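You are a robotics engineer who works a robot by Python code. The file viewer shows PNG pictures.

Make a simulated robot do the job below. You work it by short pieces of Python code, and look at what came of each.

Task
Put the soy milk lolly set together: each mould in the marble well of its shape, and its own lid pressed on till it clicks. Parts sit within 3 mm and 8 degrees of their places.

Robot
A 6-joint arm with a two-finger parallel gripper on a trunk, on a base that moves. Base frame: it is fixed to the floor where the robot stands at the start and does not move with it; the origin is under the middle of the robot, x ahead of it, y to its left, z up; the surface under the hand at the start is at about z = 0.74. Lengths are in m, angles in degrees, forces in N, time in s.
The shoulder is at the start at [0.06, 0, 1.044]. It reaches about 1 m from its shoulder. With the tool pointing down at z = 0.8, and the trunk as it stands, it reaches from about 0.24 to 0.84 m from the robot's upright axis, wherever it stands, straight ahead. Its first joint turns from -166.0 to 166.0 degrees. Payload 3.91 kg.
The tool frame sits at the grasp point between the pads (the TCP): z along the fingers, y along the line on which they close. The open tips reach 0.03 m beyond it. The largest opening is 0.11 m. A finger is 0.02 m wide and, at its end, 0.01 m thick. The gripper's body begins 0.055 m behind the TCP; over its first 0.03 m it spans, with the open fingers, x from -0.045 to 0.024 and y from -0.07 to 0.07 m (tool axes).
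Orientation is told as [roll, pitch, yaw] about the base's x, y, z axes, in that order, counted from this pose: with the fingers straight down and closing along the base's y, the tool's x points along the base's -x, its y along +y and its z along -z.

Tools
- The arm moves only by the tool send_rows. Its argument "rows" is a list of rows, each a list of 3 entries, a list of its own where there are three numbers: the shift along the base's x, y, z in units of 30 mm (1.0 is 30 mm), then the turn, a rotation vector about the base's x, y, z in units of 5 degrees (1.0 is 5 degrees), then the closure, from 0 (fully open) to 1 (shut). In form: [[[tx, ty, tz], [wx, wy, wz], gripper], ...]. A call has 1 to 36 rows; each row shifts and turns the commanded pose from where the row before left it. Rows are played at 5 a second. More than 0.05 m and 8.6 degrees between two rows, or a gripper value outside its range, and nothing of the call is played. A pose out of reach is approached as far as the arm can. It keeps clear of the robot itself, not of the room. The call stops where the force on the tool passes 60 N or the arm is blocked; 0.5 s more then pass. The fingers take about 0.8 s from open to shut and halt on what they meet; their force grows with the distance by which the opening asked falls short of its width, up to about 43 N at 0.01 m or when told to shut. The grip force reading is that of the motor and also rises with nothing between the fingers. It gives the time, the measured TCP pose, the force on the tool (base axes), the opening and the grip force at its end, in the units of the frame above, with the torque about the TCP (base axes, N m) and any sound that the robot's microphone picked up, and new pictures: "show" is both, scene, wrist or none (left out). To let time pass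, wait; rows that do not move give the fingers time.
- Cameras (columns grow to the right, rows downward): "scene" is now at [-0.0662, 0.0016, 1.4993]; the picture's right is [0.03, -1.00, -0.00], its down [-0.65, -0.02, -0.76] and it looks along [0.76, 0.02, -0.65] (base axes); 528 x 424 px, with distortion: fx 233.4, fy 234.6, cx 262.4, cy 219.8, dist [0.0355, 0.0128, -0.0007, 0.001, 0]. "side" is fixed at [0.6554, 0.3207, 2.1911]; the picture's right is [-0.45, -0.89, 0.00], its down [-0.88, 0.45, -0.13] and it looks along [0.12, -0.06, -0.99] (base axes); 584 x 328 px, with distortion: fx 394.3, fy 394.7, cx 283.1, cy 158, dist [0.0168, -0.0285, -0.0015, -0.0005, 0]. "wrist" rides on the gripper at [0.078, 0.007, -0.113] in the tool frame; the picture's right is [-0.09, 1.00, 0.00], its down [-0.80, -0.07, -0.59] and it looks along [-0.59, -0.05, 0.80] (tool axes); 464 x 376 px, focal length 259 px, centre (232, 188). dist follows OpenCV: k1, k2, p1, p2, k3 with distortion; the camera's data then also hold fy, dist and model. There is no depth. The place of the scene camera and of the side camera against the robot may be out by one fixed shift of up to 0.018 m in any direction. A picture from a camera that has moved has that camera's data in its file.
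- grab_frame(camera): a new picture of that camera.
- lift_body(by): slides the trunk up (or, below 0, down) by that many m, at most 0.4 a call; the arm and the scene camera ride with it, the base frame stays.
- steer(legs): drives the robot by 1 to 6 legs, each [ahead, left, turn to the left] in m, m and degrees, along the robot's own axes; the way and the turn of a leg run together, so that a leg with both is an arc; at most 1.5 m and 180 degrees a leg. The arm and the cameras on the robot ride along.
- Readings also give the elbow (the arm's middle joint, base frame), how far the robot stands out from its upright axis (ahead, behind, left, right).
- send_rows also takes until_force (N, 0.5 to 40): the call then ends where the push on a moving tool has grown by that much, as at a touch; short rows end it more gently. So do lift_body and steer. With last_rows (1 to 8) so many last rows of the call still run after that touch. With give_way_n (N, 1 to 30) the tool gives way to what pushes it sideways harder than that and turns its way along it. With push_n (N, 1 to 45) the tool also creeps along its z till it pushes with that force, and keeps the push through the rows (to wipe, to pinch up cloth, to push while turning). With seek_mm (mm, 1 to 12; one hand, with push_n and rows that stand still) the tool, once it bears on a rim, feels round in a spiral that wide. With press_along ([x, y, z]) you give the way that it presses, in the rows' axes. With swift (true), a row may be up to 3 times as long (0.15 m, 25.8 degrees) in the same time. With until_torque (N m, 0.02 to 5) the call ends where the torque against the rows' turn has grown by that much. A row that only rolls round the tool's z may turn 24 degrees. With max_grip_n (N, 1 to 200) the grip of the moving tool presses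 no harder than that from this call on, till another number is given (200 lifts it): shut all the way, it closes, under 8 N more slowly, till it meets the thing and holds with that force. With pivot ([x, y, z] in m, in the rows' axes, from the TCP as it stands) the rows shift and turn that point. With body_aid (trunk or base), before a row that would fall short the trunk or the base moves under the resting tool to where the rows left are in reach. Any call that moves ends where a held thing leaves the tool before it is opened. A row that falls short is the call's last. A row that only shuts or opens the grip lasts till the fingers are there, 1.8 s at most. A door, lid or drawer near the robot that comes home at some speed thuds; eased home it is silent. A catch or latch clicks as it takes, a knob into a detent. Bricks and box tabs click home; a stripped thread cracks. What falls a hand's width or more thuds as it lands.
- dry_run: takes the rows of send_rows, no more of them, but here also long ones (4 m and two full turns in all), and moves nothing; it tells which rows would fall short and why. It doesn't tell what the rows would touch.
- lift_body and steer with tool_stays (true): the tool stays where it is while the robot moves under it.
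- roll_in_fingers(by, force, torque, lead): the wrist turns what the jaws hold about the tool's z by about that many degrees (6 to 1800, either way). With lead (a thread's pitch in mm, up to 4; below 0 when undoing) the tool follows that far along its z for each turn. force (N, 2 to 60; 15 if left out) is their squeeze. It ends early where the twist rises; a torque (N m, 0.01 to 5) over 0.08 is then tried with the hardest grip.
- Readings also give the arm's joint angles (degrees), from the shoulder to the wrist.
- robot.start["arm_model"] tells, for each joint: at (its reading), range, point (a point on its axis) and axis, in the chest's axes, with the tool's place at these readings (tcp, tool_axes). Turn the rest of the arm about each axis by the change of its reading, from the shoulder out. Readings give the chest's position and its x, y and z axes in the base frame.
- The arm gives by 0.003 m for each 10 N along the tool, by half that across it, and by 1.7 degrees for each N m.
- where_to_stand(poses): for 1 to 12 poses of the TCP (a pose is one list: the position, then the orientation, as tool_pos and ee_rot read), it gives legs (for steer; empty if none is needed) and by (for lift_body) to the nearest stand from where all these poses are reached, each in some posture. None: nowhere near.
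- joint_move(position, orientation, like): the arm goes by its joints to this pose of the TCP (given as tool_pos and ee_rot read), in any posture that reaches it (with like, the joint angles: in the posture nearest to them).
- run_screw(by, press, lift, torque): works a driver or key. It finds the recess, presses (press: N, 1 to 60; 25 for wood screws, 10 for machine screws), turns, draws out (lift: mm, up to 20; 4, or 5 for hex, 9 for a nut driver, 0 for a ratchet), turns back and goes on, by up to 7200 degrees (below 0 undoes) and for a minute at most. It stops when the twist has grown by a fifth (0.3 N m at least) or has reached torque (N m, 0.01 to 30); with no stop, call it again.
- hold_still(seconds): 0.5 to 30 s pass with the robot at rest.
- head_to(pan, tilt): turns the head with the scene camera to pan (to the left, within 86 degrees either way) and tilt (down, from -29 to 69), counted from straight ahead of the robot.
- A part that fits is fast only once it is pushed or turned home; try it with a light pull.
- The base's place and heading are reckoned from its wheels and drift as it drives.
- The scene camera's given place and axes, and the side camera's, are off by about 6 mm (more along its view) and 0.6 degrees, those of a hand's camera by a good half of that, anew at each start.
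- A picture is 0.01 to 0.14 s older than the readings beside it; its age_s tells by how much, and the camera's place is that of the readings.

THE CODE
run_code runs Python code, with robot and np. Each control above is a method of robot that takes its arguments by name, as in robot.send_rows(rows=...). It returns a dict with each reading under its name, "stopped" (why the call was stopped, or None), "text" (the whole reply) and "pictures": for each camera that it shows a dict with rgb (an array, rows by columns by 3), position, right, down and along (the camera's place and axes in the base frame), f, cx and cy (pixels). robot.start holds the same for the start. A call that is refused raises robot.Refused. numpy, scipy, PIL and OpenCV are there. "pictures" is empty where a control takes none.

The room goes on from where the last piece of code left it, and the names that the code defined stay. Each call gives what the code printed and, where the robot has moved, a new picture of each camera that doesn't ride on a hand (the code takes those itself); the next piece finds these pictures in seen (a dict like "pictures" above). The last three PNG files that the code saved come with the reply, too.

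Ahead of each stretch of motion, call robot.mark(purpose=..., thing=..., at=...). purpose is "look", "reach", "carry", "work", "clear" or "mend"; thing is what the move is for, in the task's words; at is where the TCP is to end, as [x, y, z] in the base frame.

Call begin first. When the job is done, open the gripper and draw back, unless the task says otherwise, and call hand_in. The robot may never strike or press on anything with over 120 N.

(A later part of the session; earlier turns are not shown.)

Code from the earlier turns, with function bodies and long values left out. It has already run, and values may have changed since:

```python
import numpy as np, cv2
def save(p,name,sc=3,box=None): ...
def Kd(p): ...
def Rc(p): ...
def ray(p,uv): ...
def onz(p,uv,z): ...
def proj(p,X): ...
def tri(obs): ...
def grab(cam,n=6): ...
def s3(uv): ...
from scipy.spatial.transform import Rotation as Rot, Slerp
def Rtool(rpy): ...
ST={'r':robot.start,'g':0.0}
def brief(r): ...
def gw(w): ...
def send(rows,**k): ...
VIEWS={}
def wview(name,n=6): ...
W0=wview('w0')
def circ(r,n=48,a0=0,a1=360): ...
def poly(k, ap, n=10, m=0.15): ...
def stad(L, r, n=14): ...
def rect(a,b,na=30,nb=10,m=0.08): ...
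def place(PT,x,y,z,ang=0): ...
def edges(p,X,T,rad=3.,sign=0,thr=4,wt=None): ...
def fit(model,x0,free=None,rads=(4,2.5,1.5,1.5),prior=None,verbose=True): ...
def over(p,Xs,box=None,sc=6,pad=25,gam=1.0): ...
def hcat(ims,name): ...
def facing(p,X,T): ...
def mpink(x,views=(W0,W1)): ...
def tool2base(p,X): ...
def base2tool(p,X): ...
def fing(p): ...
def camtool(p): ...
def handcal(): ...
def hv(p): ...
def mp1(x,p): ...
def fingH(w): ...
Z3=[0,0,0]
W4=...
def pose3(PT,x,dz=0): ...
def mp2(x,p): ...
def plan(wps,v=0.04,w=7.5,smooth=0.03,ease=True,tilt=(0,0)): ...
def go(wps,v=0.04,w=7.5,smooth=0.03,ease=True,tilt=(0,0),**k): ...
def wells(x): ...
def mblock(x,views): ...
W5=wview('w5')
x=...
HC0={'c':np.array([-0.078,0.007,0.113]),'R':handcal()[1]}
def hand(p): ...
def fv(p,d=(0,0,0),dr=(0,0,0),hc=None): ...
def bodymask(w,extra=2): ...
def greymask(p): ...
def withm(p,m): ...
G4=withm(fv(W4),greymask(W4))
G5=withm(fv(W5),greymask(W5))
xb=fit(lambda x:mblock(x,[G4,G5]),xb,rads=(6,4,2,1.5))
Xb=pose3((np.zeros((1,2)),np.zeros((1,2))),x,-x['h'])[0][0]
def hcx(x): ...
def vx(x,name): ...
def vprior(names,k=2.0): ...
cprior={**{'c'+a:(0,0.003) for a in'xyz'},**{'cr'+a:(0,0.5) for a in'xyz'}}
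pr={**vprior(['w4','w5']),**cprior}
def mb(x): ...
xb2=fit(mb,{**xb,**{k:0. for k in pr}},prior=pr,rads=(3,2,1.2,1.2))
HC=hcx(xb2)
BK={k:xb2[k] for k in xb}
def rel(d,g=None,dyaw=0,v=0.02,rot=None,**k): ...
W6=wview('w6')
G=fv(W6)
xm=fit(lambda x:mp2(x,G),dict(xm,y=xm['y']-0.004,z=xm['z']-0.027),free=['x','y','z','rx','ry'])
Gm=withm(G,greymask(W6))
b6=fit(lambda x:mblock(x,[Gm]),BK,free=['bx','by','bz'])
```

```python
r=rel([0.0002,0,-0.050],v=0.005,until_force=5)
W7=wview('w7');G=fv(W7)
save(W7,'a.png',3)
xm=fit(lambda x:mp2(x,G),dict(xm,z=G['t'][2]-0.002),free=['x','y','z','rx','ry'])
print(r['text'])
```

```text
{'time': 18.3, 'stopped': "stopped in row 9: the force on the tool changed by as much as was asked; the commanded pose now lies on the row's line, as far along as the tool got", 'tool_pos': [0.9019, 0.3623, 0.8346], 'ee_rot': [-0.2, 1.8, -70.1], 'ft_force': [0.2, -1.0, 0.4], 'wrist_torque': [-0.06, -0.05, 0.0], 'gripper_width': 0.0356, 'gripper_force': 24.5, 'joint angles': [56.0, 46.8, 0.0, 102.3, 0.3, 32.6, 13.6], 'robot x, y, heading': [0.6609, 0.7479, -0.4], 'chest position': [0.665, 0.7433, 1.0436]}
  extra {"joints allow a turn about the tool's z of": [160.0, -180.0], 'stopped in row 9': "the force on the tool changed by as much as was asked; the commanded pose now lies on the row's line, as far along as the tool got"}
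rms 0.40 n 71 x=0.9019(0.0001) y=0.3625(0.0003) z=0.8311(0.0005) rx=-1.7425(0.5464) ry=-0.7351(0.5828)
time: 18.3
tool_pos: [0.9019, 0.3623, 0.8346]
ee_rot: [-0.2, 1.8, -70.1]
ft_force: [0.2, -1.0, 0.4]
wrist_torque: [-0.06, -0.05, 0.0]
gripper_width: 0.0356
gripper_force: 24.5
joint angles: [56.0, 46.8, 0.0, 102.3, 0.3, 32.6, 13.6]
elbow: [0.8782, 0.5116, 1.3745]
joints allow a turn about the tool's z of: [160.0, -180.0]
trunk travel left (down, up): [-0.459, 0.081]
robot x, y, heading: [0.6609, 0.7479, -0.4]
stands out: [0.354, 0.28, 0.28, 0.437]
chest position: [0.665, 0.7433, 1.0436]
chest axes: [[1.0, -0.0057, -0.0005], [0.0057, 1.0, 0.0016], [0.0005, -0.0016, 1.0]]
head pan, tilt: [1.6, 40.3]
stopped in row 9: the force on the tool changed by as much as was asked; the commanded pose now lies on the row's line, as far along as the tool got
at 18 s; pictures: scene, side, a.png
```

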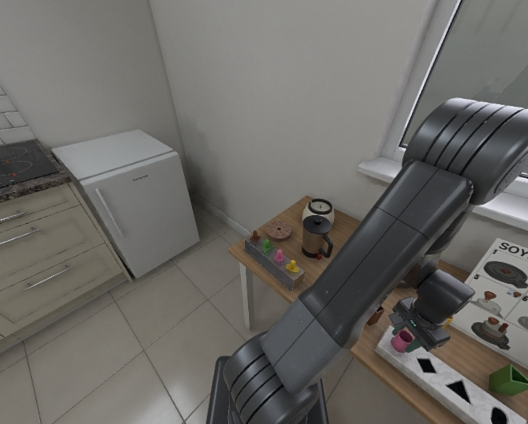

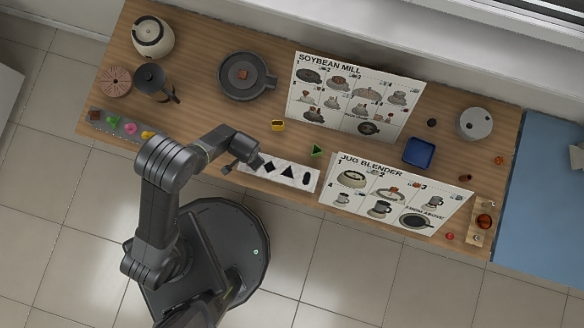

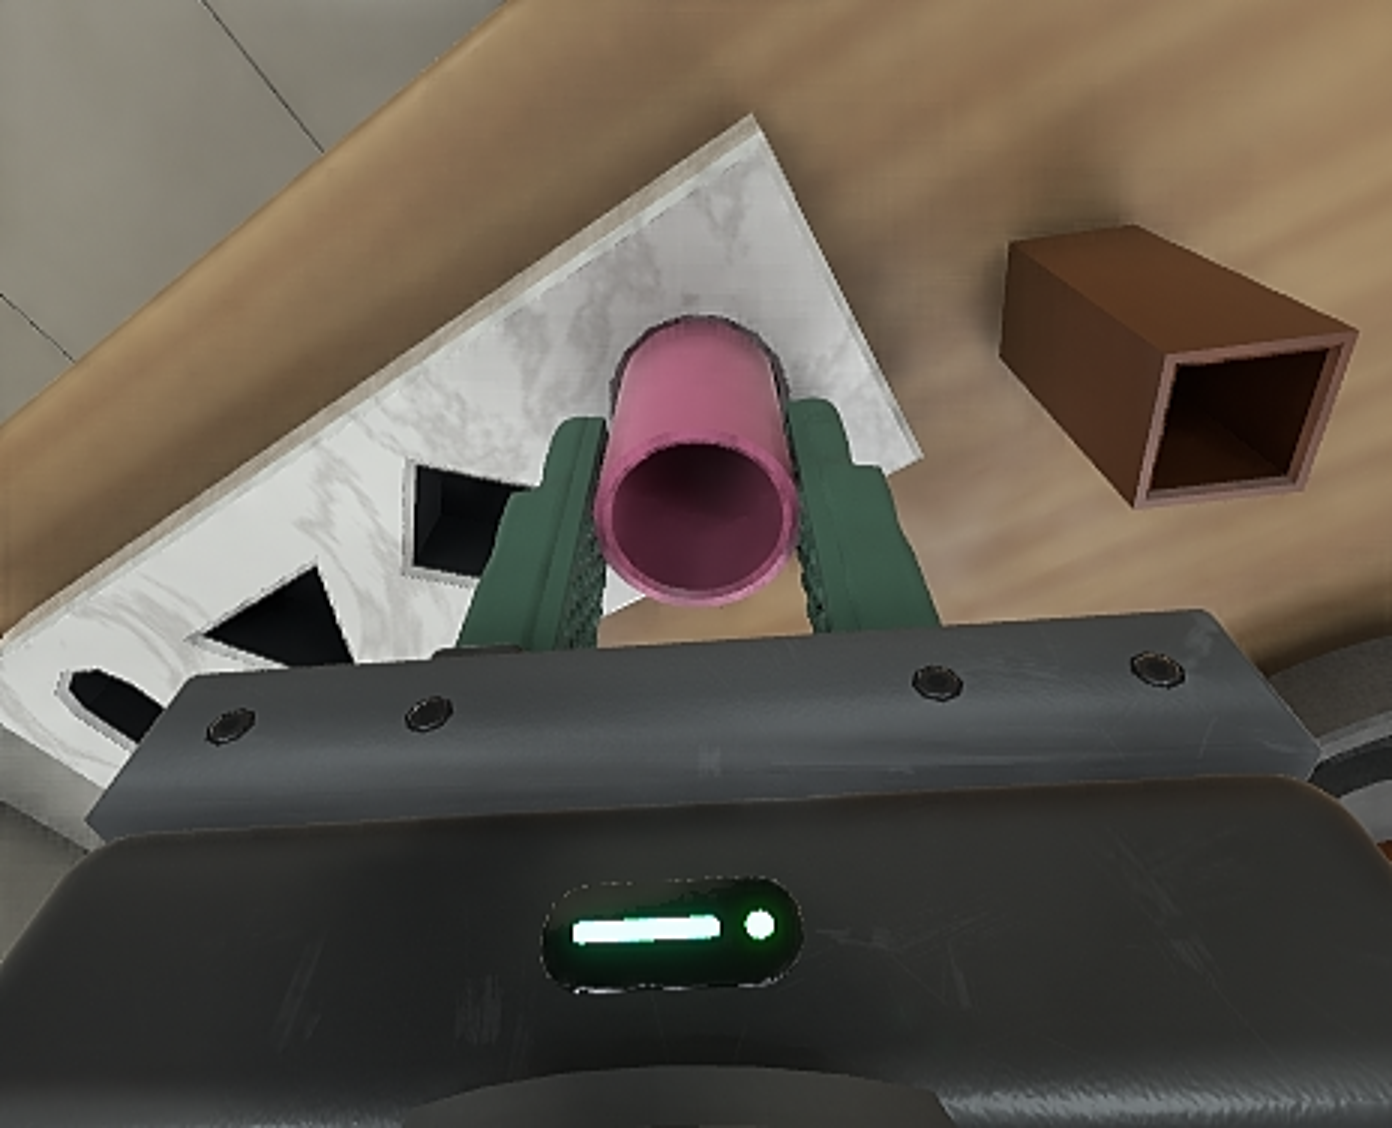

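```python
ims=[]
for nm,b in(('w5',BK),('w6',b6)):
    G=fv(VIEWS[nm]);cs,_=wells(b)
    ims.append(over(G,[place(poly(4,0.0163,6),*cs[1],z,b['ab']+45)[0] for z in(b['bz'],0.748)],sc=14,pad=6,gam=0.4))
hcat(ims,'a.png')
def nm_(p): q=dict(p);q['mask']=bodymask(p['gw']);return q
Gs=[nm_(fv(VIEWS[n])) for n in('w5','w6','w7')]
c5=[(1030,279),(1166,261),(1144,386),(1018,399)];c7=[(1166,356),(1358,329),(1304,491),(1135,508)]
P=np.array([tri([(Gs[0],s3(a)),(Gs[2],s3(b))])[0] for a,b in zip(c5,c7)]);print(P,P.mean(0))
def mmould(x,views,shape,bottom=True,inner=True):
    M=[]
    for p in views:
        X,T=pose3(shape(x,0),x);f=facing(p,X,T)
        M.append((p,X,T,dict(use=f<-0.1,thr=3)))
        if inner:
            X,T=pose3(shape(x,-x['t']),x);M.append((p,X,T,dict(use=facing(p,X,T)>0.25,sign=1,thr=6)))
        if bottom:
            X,T=pose3(shape(x,0),x,-x['h']);M.append((p,X,T,dict(use=facing(p,X,T)>0.15,thr=3)))
    return M
def used(M): return [m[1][m[3]['use']] if 'use' in m[3] else m[1] for m in M]
sq=lambda x,o:poly(4,x['s']+o,12)
xs=dict(x=P[:,0].mean(),y=P[:,1].mean(),z=P[:,2].mean(),a=-69,s=0.0155,t=0.002,h=0.0836)
xs=fit(lambda x:mmould(x,Gs,sq),xs)
for G in Gs: fit(lambda x:mmould(x,[G],sq),xs,free=['x','y','z','a'])
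hcat([over(G,used(mmould(xs,[G],sq)),sc=5,pad=8,gam=0.7) for G in Gs],'b.png')
```

```text
[[0.9676 0.4113 0.8276]
 [0.9972 0.4225 0.8245]
 [1.0096 0.3946 0.8244]
 [0.9793 0.3844 0.8273]] [0.9884 0.4032 0.8259]
rms 0.40 n 206 x=0.9860(0.0003) y=0.4038(0.0001) z=0.8259(0.0003) a=-67.4261(0.2059) s=0.0148(0.0002) t=0.0036(0.0004) h=0.0749(0.0012)
rms 0.59 n 69 x=0.9893(0.0005) y=0.4030(0.0002) z=0.8178(0.0008) a=-67.5208(0.7451)
rms 0.59 n 64 x=0.9884(0.0004) y=0.4036(0.0001) z=0.8194(0.0006) a=-67.6507(0.6261)
rms 0.86 n 58 x=0.9872(0.0006) y=0.4031(0.0003) z=0.8236(0.0011) a=-68.5226(0.9316)
at 18 s; pictures: a.png, b.png
```

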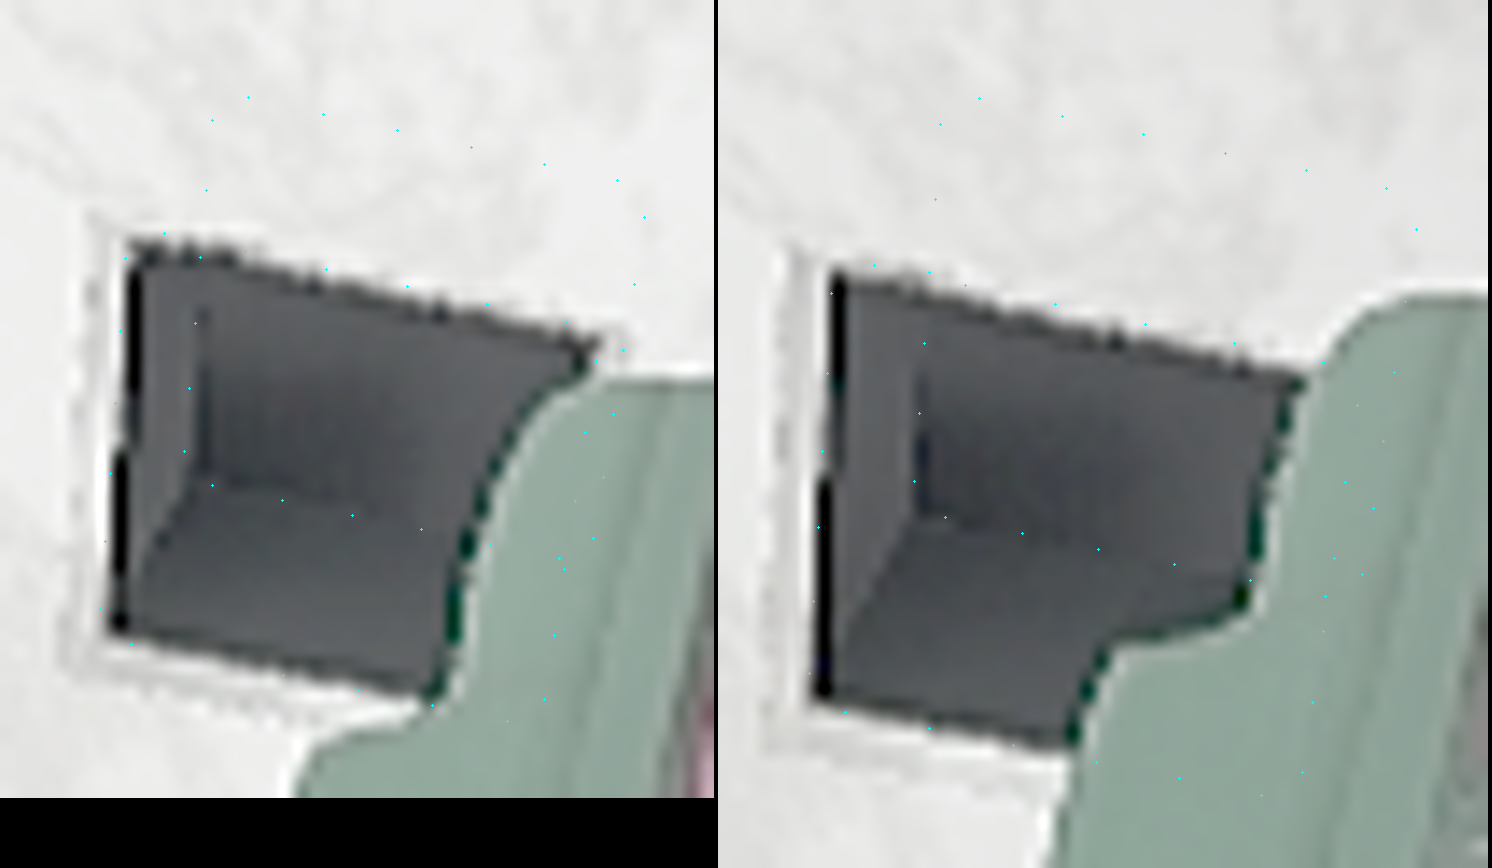

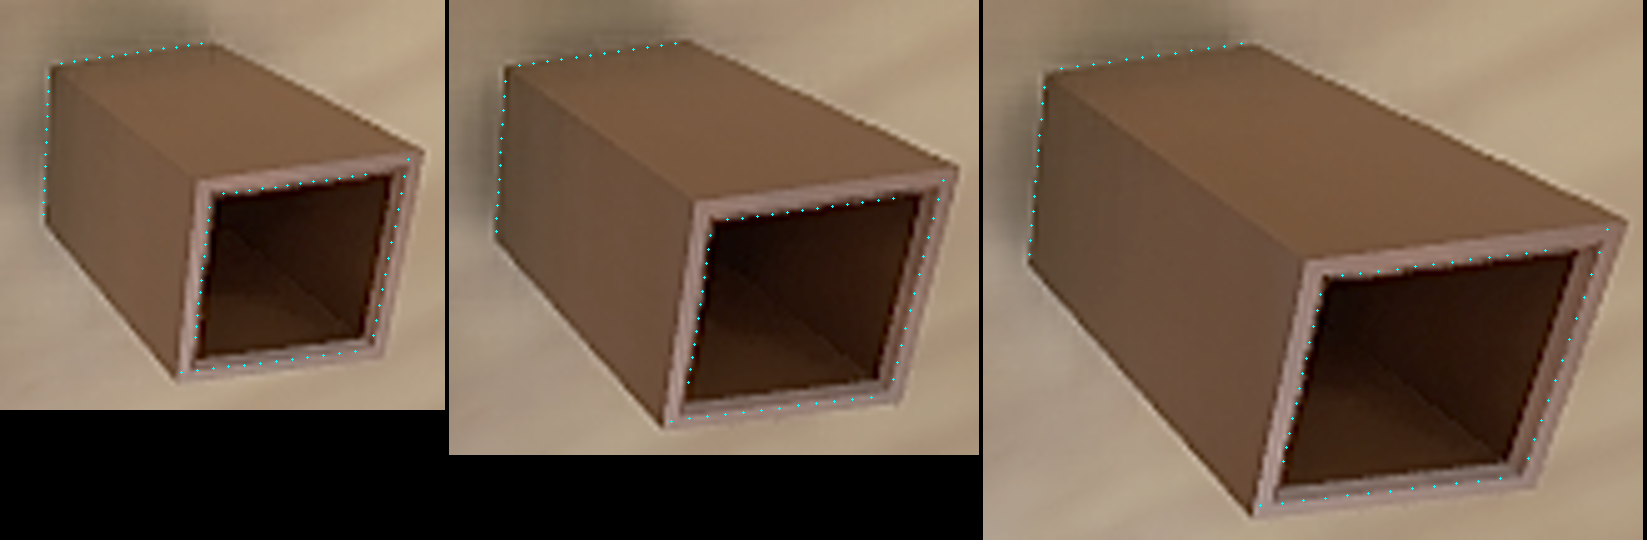

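```python
def mmould(x,views,shape,wt=None,bottom=True,inner=True):
    M=[]
    for p in views:
        X,T=pose3(shape(x,0),x);f=facing(p,X,T)
        M.append((p,X,T,dict(use=f<-0.1,thr=2.5,wt=wt)))
        if inner:
            X,T=pose3(shape(x,-x['t']),x);M.append((p,X,T,dict(use=facing(p,X,T)>0.25,sign=1,thr=6)))
        if bottom:
            X,T=pose3(shape(x,0),x,-x['h']);M.append((p,X,T,dict(use=facing(p,X,T)>0.15,thr=2.5,wt=wt)))
    return M
WB=[-0.6,1.2,0.2]
P=np.array([onz(Gs[2],s3(b),0.820) for b in c7]);print(P.mean(0))
xs=dict(x=P[:,0].mean(),y=P[:,1].mean(),z=0.82,a=-68,s=0.0158,t=0.0022,h=0.0836)
xs=fit(lambda x:mmould(x,Gs,sq,WB),xs,rads=(2.5,2,1.5))
for G in Gs: fit(lambda x:mmould(x,[G],sq,WB),xs,free=['x','y','z','a'],rads=(2,1.5,1.2))
hcat([over(G,used(mmould(xs,[G],sq)),sc=5,pad=8,gam=0.7) for G in Gs],'b.png')
```

```text
[0.9932 0.4015 0.82  ]
rms 0.39 n 212 x=0.9872(0.0003) y=0.4034(0.0001) z=0.8260(0.0003) a=-67.4356(0.1740) s=0.0156(0.0002) t=0.0034(0.0003) h=0.0755(0.0012)
rms 0.22 n 72 x=0.9875(0.0001) y=0.4033(0.0000) z=0.8259(0.0002) a=-67.5700(0.1737)
rms 0.27 n 72 x=0.9866(0.0001) y=0.4037(0.0001) z=0.8264(0.0002) a=-67.2386(0.1975)
rms 0.23 n 72 x=0.9873(0.0001) y=0.4032(0.0000) z=0.8259(0.0001) a=-67.4624(0.1378)
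at 18 s; pictures: b.png
```

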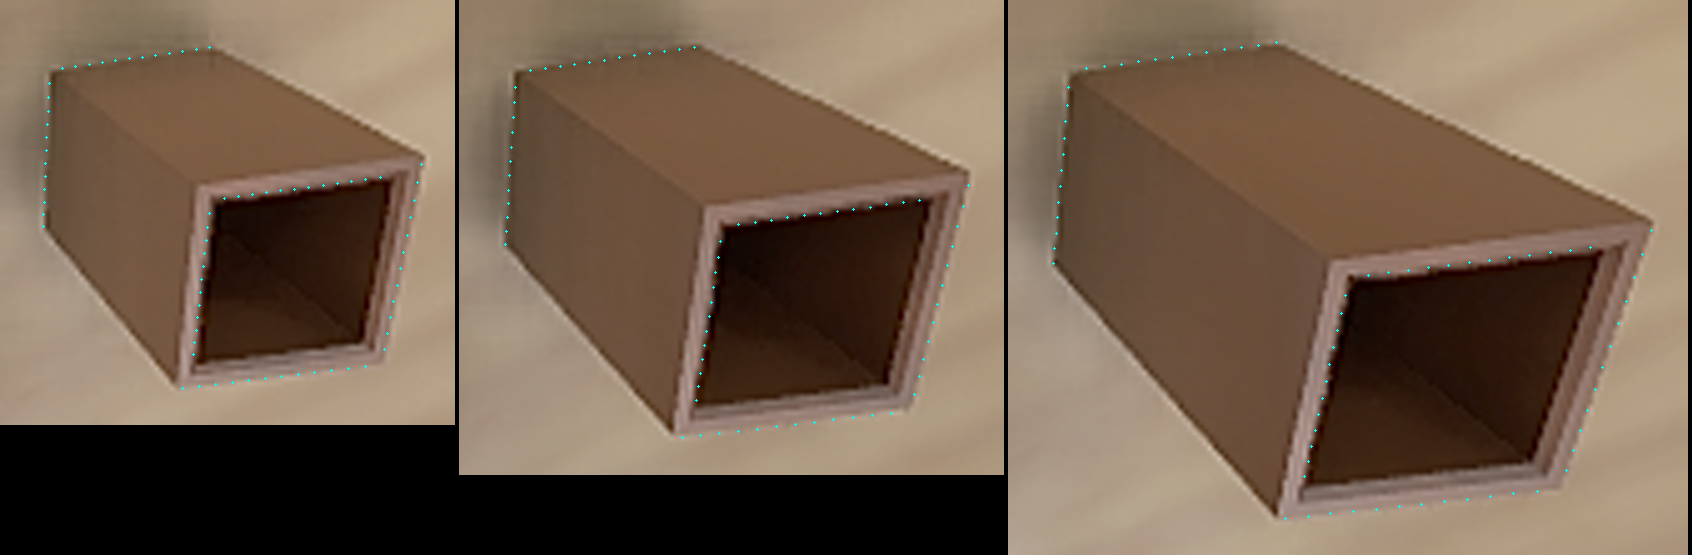

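```python
def hull_pts(kind,x):
    if kind=='sq': return np.array([[a*x['s'],b*x['s']] for a in(1,-1) for b in(1,-1)])
    if kind=='tr': return np.array([[2*x['s']*np.cos(a),2*x['s']*np.sin(a)] for a in np.radians([60,180,300])])
    if kind=='ov': return stad(x['L'],x['s'],60)[0]
    return circ(x['s'],180)[0]
SH={'sq':lambda x,o:poly(4,x['s']+o,12),'tr':lambda x,o:poly(3,x['s']+o,16),'ov':lambda x,o:stad(x['L'],x['s']+o),'ro':lambda x,o:circ(x['s']+o)}
def sil(p,x,kind,z0,z1,n=16):
    Hp=hull_pts(kind,x);Xw,_=pose3((Hp,Hp),x,(z0+z1)/2)
    d=Xw[:,:2]-p['position'][:2];c=d.mean(0);an=np.arctan2(c[0]*d[:,1]-c[1]*d[:,0],d@c)
    P=[];T=[]
    for i,sg in((an.argmax(),-1),(an.argmin(),1)):
        for z in np.linspace(z0,z1,n): P.append([*Hp[i],z]);T.append([0,0,sg])
    return pose3((np.array(P),np.array(T,float)),x)
def mmould(x,views,kind,wt=None,bottom=True,inner=True,vis=None):
    M=[];shape=SH[kind]
    for p in views:
        X,T=pose3(shape(x,0),x);f=facing(p,X,T)
        M.append((p,X,T,dict(use=f<-0.1,thr=2.5,wt=wt)))
        M.append((p,*sil(p,x,kind,-0.004,-(vis or x['h'])+0.004),dict(thr=2.5,wt=wt)))
        if inner:
            X,T=pose3(shape(x,-x['t']),x);M.append((p,X,T,dict(use=facing(p,X,T)>0.25,sign=1,thr=6)))
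        if bottom:
            X,T=pose3(shape(x,0),x,-x['h']);M.append((p,X,T,dict(use=facing(p,X,T)>0.15,thr=2.5,wt=wt)))
    return M
xs=fit(lambda x:mmould(x,Gs,'sq',WB),dict(xs,x=0.9884,h=0.08),rads=(2.5,2,1.5))
for G in Gs: fit(lambda x:mmould(x,[G],'sq',WB),xs,free=['x','y','z','a','h'],rads=(2,1.5,1.2))
hcat([over(G,used(mmould(xs,[G],'sq')),sc=5,pad=8,gam=0.7) for G in Gs],'b.png')
WP=[-.5,1.2,-.7]
Gp=[nm_(fv(VIEWS[n])) for n in('w0','w1','w2')]
xpk=fit(lambda x:mmould(x,Gp,'ro',WP),dict(x=0.461,y=-0.3645,z=0.818,s=0.0185,t=0.0025,h=0.0836))
```

```text
rms 0.40 n 309 x=0.9879(0.0002) y=0.4032(0.0001) z=0.8261(0.0003) a=-67.2301(0.1845) s=0.0150(0.0000) t=0.0021(0.0001) h=0.0801(0.0003)
rms 0.22 n 104 x=0.9879(0.0001) y=0.4033(0.0000) z=0.8268(0.0002) a=-67.3836(0.1706) h=0.0805(0.0003)
rms 0.27 n 104 x=0.9873(0.0001) y=0.4035(0.0000) z=0.8267(0.0002) a=-67.0678(0.1933) h=0.0801(0.0003)
rms 0.25 n 104 x=0.9884(0.0001) y=0.4029(0.0000) z=0.8257(0.0001) a=-67.2600(0.1519) h=0.0802(0.0002)
rms 0.28 n 281 x=0.4607(0.0001) y=-0.3634(0.0001) z=0.8197(0.0002) s=0.0184(0.0000) t=0.0024(0.0001) h=0.0834(0.0003)
at 18 s; pictures: b.png
```

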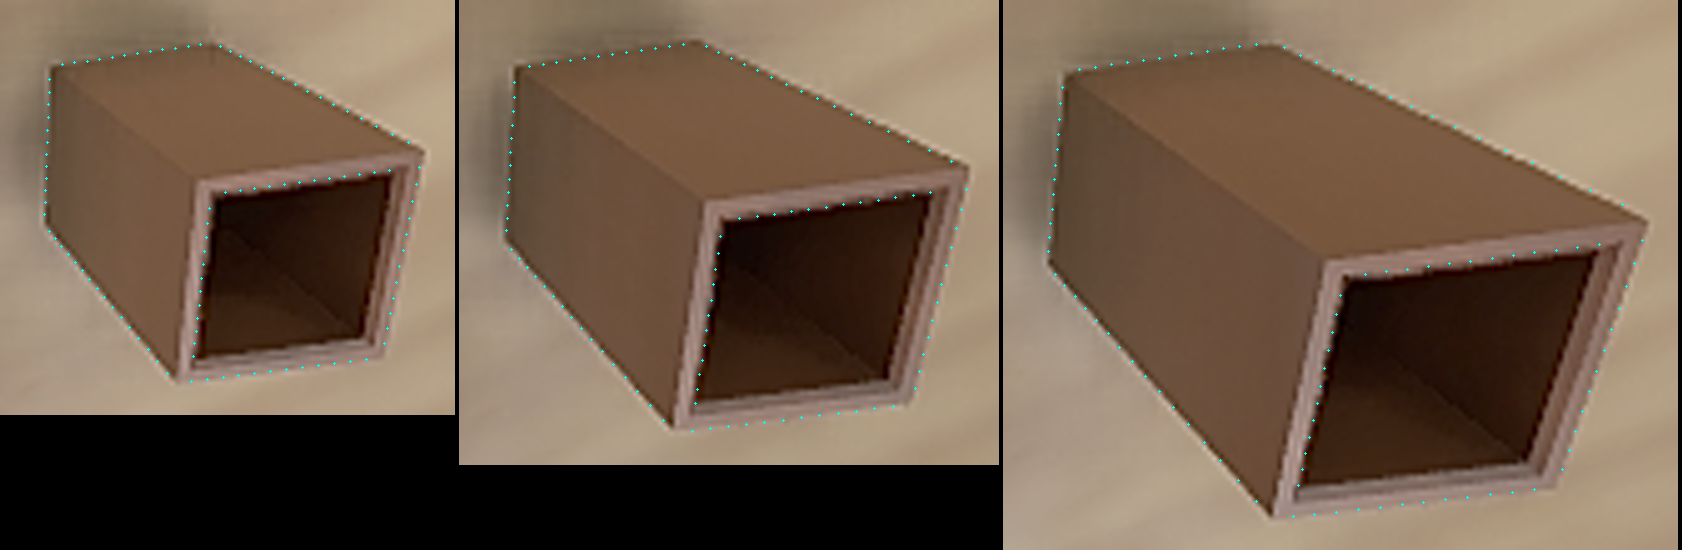

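```python
t=np.array(ST['r']['tool_pos'])
robot.mark(purpose='clear',thing='pink round mould',at=[float(t[0]),float(t[1]),0.885])
r=send([[Z3,Z3,gw(0.056)]]);brief(r)
robot.mark(purpose='reach',thing='brown square mould',at=[0.990,0.4025,0.818])
r=go([([t[0],t[1],0.885],-70,gw(0.056)),([0.990,0.4025,0.885],-67.3,gw(0.056)),([0.990,0.4025,0.862],-67.3,gw(0.056))],v=0.025,smooth=0.02)
W8=wview('w8');G=nm_(fv(W8));save(W8,'a.png',3)
xs8=fit(lambda x:mmould(x,[G],'sq',WB),dict(xs,x=0.990,y=0.4025,z=0.823,s=0.0153,h=0.082),free=['x','y','z','a','h'],rads=(5,3,2,1.5))
xs=fit(lambda x:mmould(x,Gs+[G],'sq',WB),xs8,rads=(3,2,1.5))
hcat([over(G,used(mmould(xs,[G],'sq')),sc=7,pad=8,gam=0.7)],'b.png')
```

```text
{'time': 19.1, 'stopped': None, 'tool_pos': [0.9005, 0.3627, 0.8337], 'ee_rot': [-0.2, 1.9, -70.1], 'ft_force': [-0.4, 0.1, -0.4], 'wrist_torque': [0.0, -0.01, 0.02], 'gripper_width': 0.0559, 'gripper_force': 0.1, 'joint angles': [55.9, 46.9, 0.0, 102.3, 0.3, 32.6, 13.7], 'robot x, y, heading': [0.6609, 0.7479, -0.4], 'chest position': [0.6649, 0.7434, 1.0437]}
  extra {'mean force': [0.26, -0.35, 0.32], "joints allow a turn about the tool's z of": [160.0, -180.0]}
{'time': 21.7, 'stopped': None, 'tool_pos': [0.9901, 0.4025, 0.8628], 'ee_rot': [-0.5, 0.0, -67.3], 'ft_force': [-0.1, -0.8, -0.6], 'wrist_torque': [0.03, -0.02, 0.0], 'gripper_width': 0.0559, 'gripper_force': 0.0, 'joint angles': [42.9, 43.5, 0.0, 101.2, -0.7, 35.4, 24.7], 'robot x, y, heading': [0.6609, 0.7479, -0.4], 'chest position': [0.6652, 0.7436, 1.0437]}
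  extra {"joints allow a turn about the tool's z of": [140.0, -190.0]}
rms 0.54 n 76 x=0.9912(0.0001) y=0.4026(0.0003) z=0.8225(0.0006) a=-66.7102(0.6061) h=0.0828(0.0008)
rms 0.50 n 389 x=0.9910(0.0001) y=0.4023(0.0000) z=0.8215(0.0001) a=-67.5127(0.2128) s=0.0154(0.0000) t=0.0023(0.0001) h=0.0822(0.0003)
at 22 s; pictures: scene, side, a.png, b.png
```

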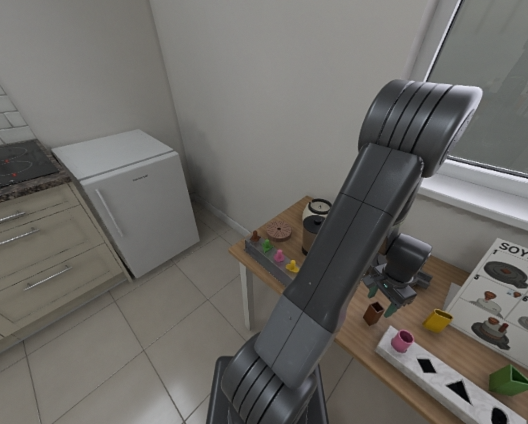

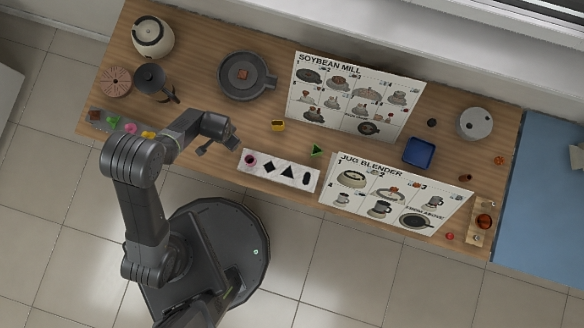

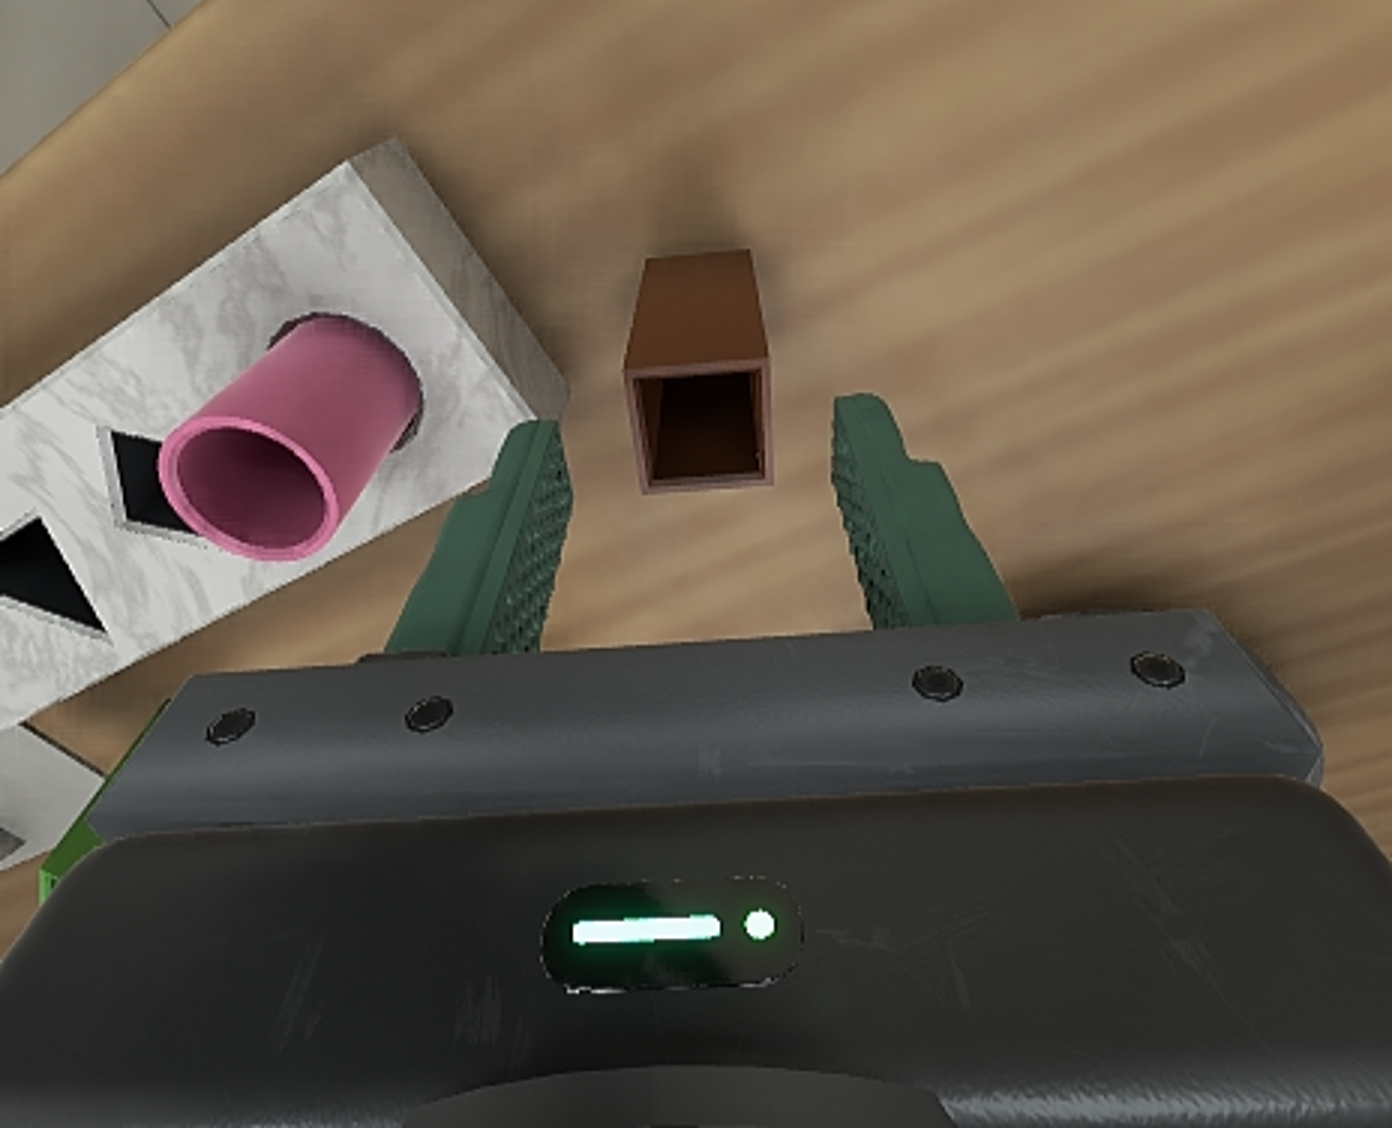

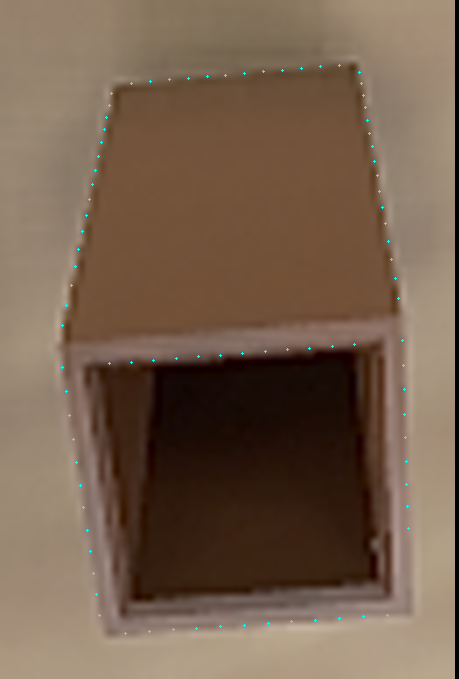

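```python
def tgt(G,p):
    # target given in the frame of picture G -> target in terms of the current reading
    return np.array(p)-G['t']+np.array(ST['r']['tool_pos'])
def close(f=25):
    r=send([[Z3,Z3,1.0]],max_grip_n=f);brief(r);return r
r=go([(tgt(G,[0.991,0.4025,0.817]),-67.4,gw(0.048))],v=0.025)
r=close(25)
W9=wview('w9');q=nm_(hv(W9))
hs=fit(lambda x:mmould(x,[q],'sq',WB),dict(xs,x=0,y=0,z=0.004,a=0,rx=0,ry=0),free=['x','y','z','a','rx','ry'],rads=(4,3,2,1.5))
hcat([over(q,used(mmould(hs,[q],'sq')),sc=7,pad=8,gam=0.7)],'b.png')
assert 0.026<r['gripper_width']<0.033
c=wells(BK)[0][1];t=np.array(r['tool_pos']);ya=BK['ab']-135
robot.mark(purpose='carry',thing='brown square mould',at=[float(c[0]),float(c[1]),0.828])
r=go([([t[0],t[1],0.945],-67.4,1),([c[0],c[1],0.945],ya,1),([c[0],c[1],0.870],ya,1)],v=0.035,smooth=0.03)
W10=wview('w10');save(W10,'a.png',3)
```

```text
{'time': 23.1, 'stopped': None, 'tool_pos': [0.9912, 0.4027, 0.8156], 'ee_rot': [0.0, -0.1, -67.3], 'ft_force': [0.0, 0.8, -0.6], 'wrist_torque': [0.01, 0.0, 0.04], 'gripper_width': 0.047, 'gripper_force': 0.1, 'joint angles': [43.0, 49.7, 0.0, 101.2, -0.1, 29.0, 24.0], 'robot x, y, heading': [0.6609, 0.7479, -0.4], 'chest position': [0.6652, 0.7436, 1.0437]}
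  extra {"joints allow a turn about the tool's z of": [150.0, -190.0]}
{'time': 24.1, 'stopped': None, 'tool_pos': [0.9913, 0.4032, 0.8156], 'ee_rot': [0.4, 0.2, -67.4], 'ft_force': [0.2, -0.3, 0.6], 'wrist_torque': [-0.04, -0.02, -0.02], 'gripper_width': 0.0304, 'gripper_force': 25.5, 'joint angles': [43.1, 49.6, 0.0, 101.1, 0.5, 29.1, 23.5], 'robot x, y, heading': [0.6609, 0.7479, -0.4], 'chest position': [0.6653, 0.7435, 1.0437]}
  extra {'mean force': [0.01, 0.16, -0.16], "joints allow a turn about the tool's z of": [150.0, -190.0]}
rms 0.43 n 55 x=0.0026(0.0003) y=0.0011(0.0002) z=0.0007(0.0004) a=-0.0057(0.5027) rx=-0.6223(0.3045) ry=0.7678(0.1286)
{'time': 27.1, 'stopped': None, 'tool_pos': [0.8536, 0.3108, 0.8707], 'ee_rot': [0.0, -0.1, -88.5], 'ft_force': [-0.2, -0.3, 0.7], 'wrist_torque': [-0.03, -0.02, 0.01], 'gripper_width': 0.0304, 'gripper_force': 24.9, 'joint angles': [64.6, 43.7, 0.0, 97.9, -0.1, 38.2, 23.7], 'robot x, y, heading': [0.6609, 0.7479, -0.4], 'chest position': [0.6646, 0.7432, 1.0437]}
  extra {"joints allow a turn about the tool's z of": [150.0, -190.0]}
at 27 s; pictures: scene, side, b.png, a.png
```

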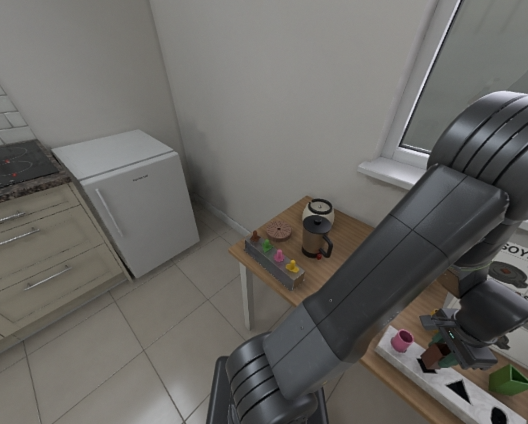

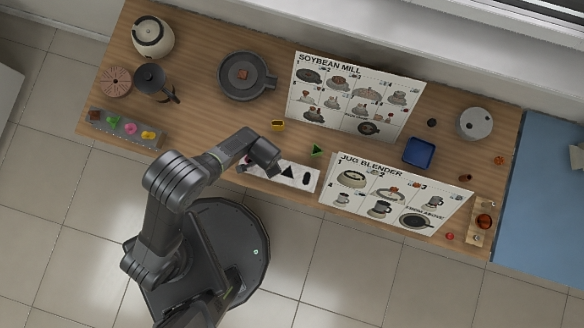

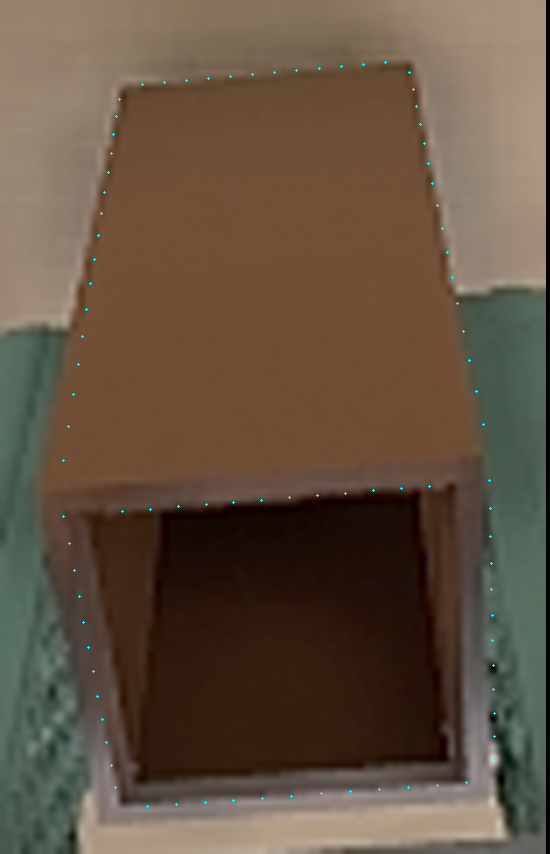

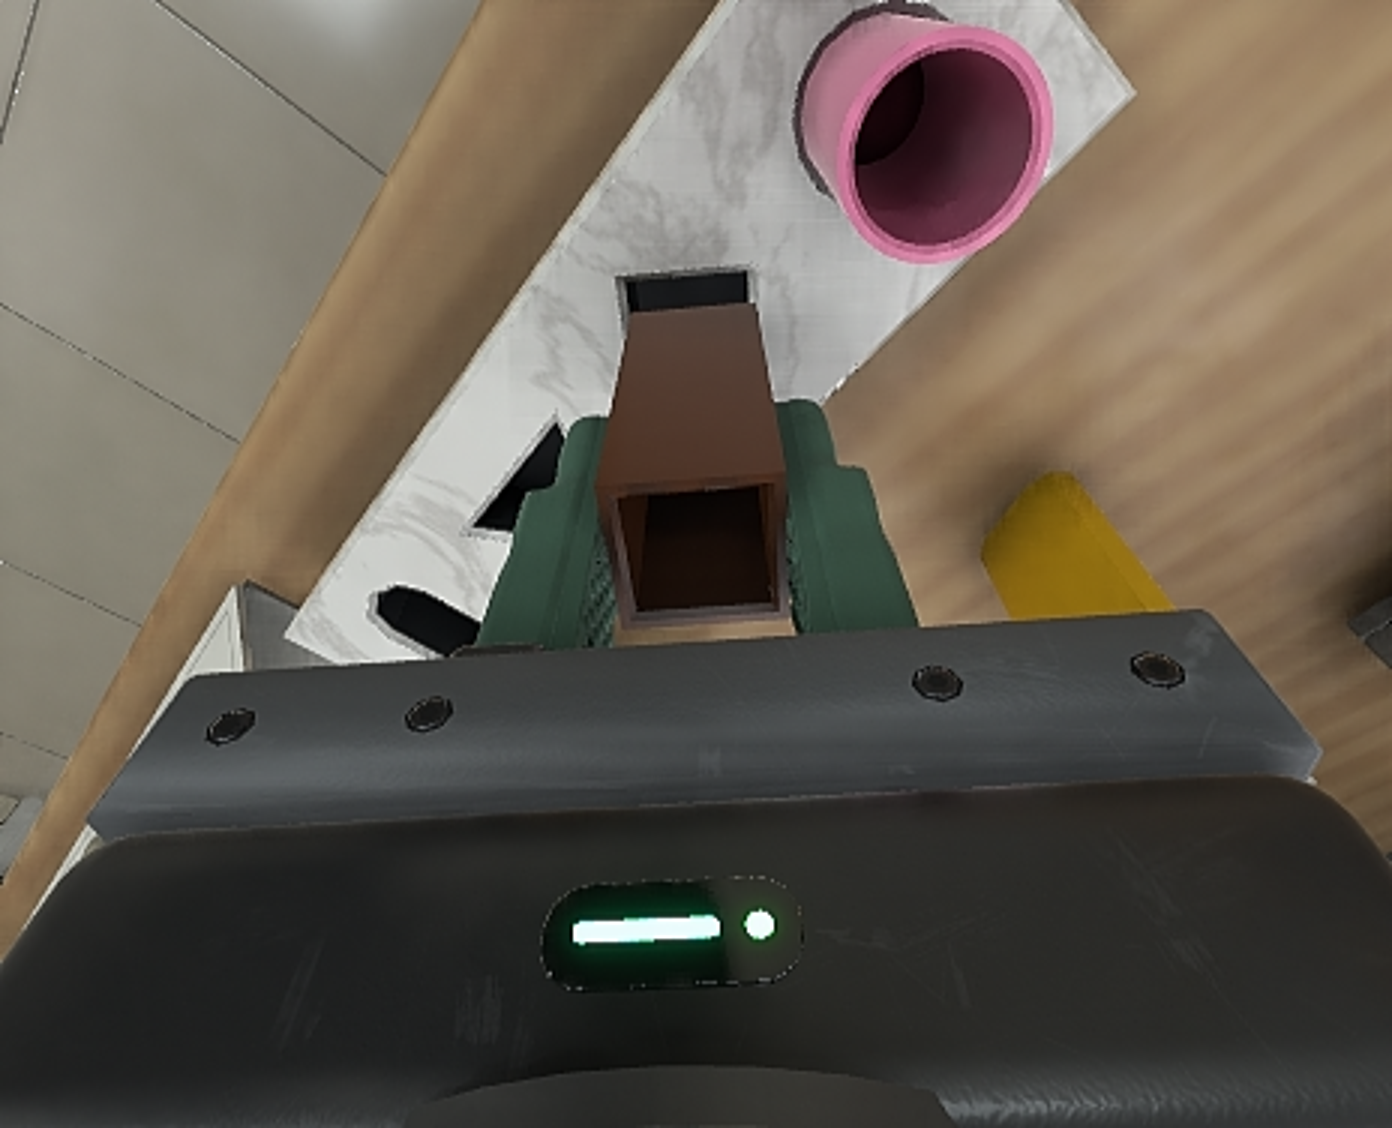

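```python
def mfoot(x,p,kind,wt,zup=-0.045):
    X,T=pose3(SH[kind](x,0),x,-x['h'])
    M=[(p,X,T,dict(use=facing(p,X,T)>0.15,thr=2.5,wt=wt)),(p,*sil(p,x,kind,zup,-x['h']+0.002),dict(thr=2.5,wt=wt))]
    X,T=pose3(SH[kind](x,-x['t']),x);M.append((p,X,T,dict(use=facing(p,X,T)>0.25,sign=1,thr=5)))
    return M
WB2=[-1.2,0.8,0.6]
for W in(W9,W10):
    q=hv(W)
    hs=fit(lambda x:mfoot(x,q,'sq',WB2,-0.003),dict(xs,x=0,y=0,z=0.0055,a=0,rx=0,ry=0,h=0.083),free=['x','y','a','rx','ry','s'],rads=(4,3,2,1.5))
def foot(G,h):
    return G['t']+G['Rh']@pose3((np.zeros((1,2)),np.zeros((1,2))),h,-h['h'])[0][0]
G=fv(W10);Gm=withm(G,greymask(W10))
b=fit(lambda x:mblock(x,[Gm])[1:],BK,free=['bx','by','bz','ab'],rads=(3,2,1.2));print(wells(b)[0][1],foot(G,hs),G['t'])
b=fit(lambda x:mblock(x,[Gm])[1:2],BK,free=['bx','by'],rads=(3,2,1.2));print(wells(b)[0][1])
hcat([over(q,used(mfoot(hs,q,'sq',WB2,-0.003)),sc=8,pad=18,gam=0.7),over(G,[wells(b)[1][1][0]],sc=12,pad=8,gam=0.7)],'b.png')
```

```text
rms 0.13 n 56 x=-0.0000(0.0000) y=0.0004(0.0000) a=0.2033(0.1417) rx=0.1713(0.0361) ry=-0.3439(0.0252) s=0.0154(0.0000)
rms 0.19 n 55 x=-0.0001(0.0000) y=0.0005(0.0001) a=0.2804(0.2412) rx=0.1327(0.0600) ry=0.3329(0.0388) s=0.0153(0.0000)
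rms 0.22 n 42 bx=0.8281(0.0001) by=0.2865(0.0001) bz=0.7753(0.0002) ab=46.4172(0.0509)
[0.8522 0.3118] [0.854  0.3114 0.7938] [0.8534 0.3109 0.8713]
rms 0.15 n 11 bx=0.8280(0.0001) by=0.2862(0.0001)
[0.8521 0.3116]
at 27 s; pictures: b.png
```

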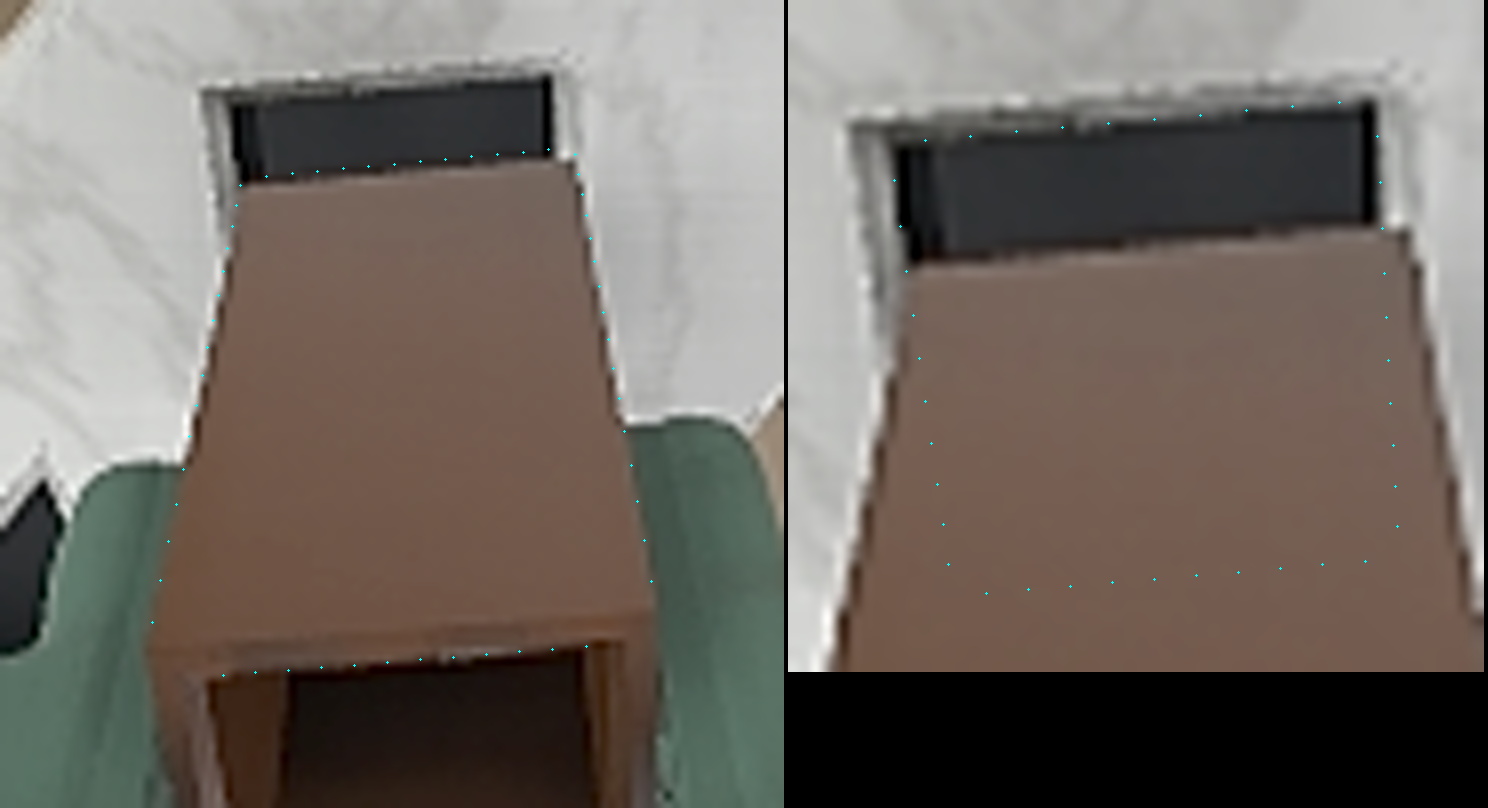

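```python
def insert(dxy,free,depth,dyaw=0,rot=(0,0,0),f=5,step=0.005,**k):
    g=ST['g'];n=max(1,int(round(free/step)))
    rv=np.array(rot,float)+[0,0,dyaw]
    rows=[[[dxy[0]/n/0.03,dxy[1]/n/0.03,-free/n/0.03],(rv/n/5).tolist(),g]]*n
    m=int(np.ceil(depth/step));rows+=[[[0,0,-depth/m/0.03],Z3,g]]*m
    r=send(rows,until_force=f,**k);ST['yaw']+=dyaw;brief(r);return r
r=insert([-0.0019,0.0012],0.008,0.044,dyaw=-0.2)
W11=wview('w11');save(W11,'a.png',3)
S1=grab('side');C1=grab('scene')
```

```text
{'time': 29.4, 'stopped': "stopped in row 9: the force on the tool changed by as much as was asked; the commanded pose now lies on the row's line, as far along as the tool got", 'tool_pos': [0.8501, 0.3123, 0.8378], 'ee_rot': [0.3, -0.2, -88.7], 'ft_force': [2.8, -0.3, -0.3], 'wrist_torque': [-0.02, -0.17, 0.01], 'gripper_width': 0.0304, 'gripper_force': 25.0, 'joint angles': [65.0, 47.6, 0.0, 98.5, 0.3, 33.5, 22.9], 'robot x, y, heading': [0.6609, 0.7479, -0.4], 'chest position': [0.665, 0.7431, 1.0437]}
  extra {"joints allow a turn about the tool's z of": [150.0, -190.0], 'stopped in row 9': "the force on the tool changed by as much as was asked; the commanded pose now lies on the row's line, as far along as the tool got"}
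at 29 s; pictures: scene, side, a.png
```

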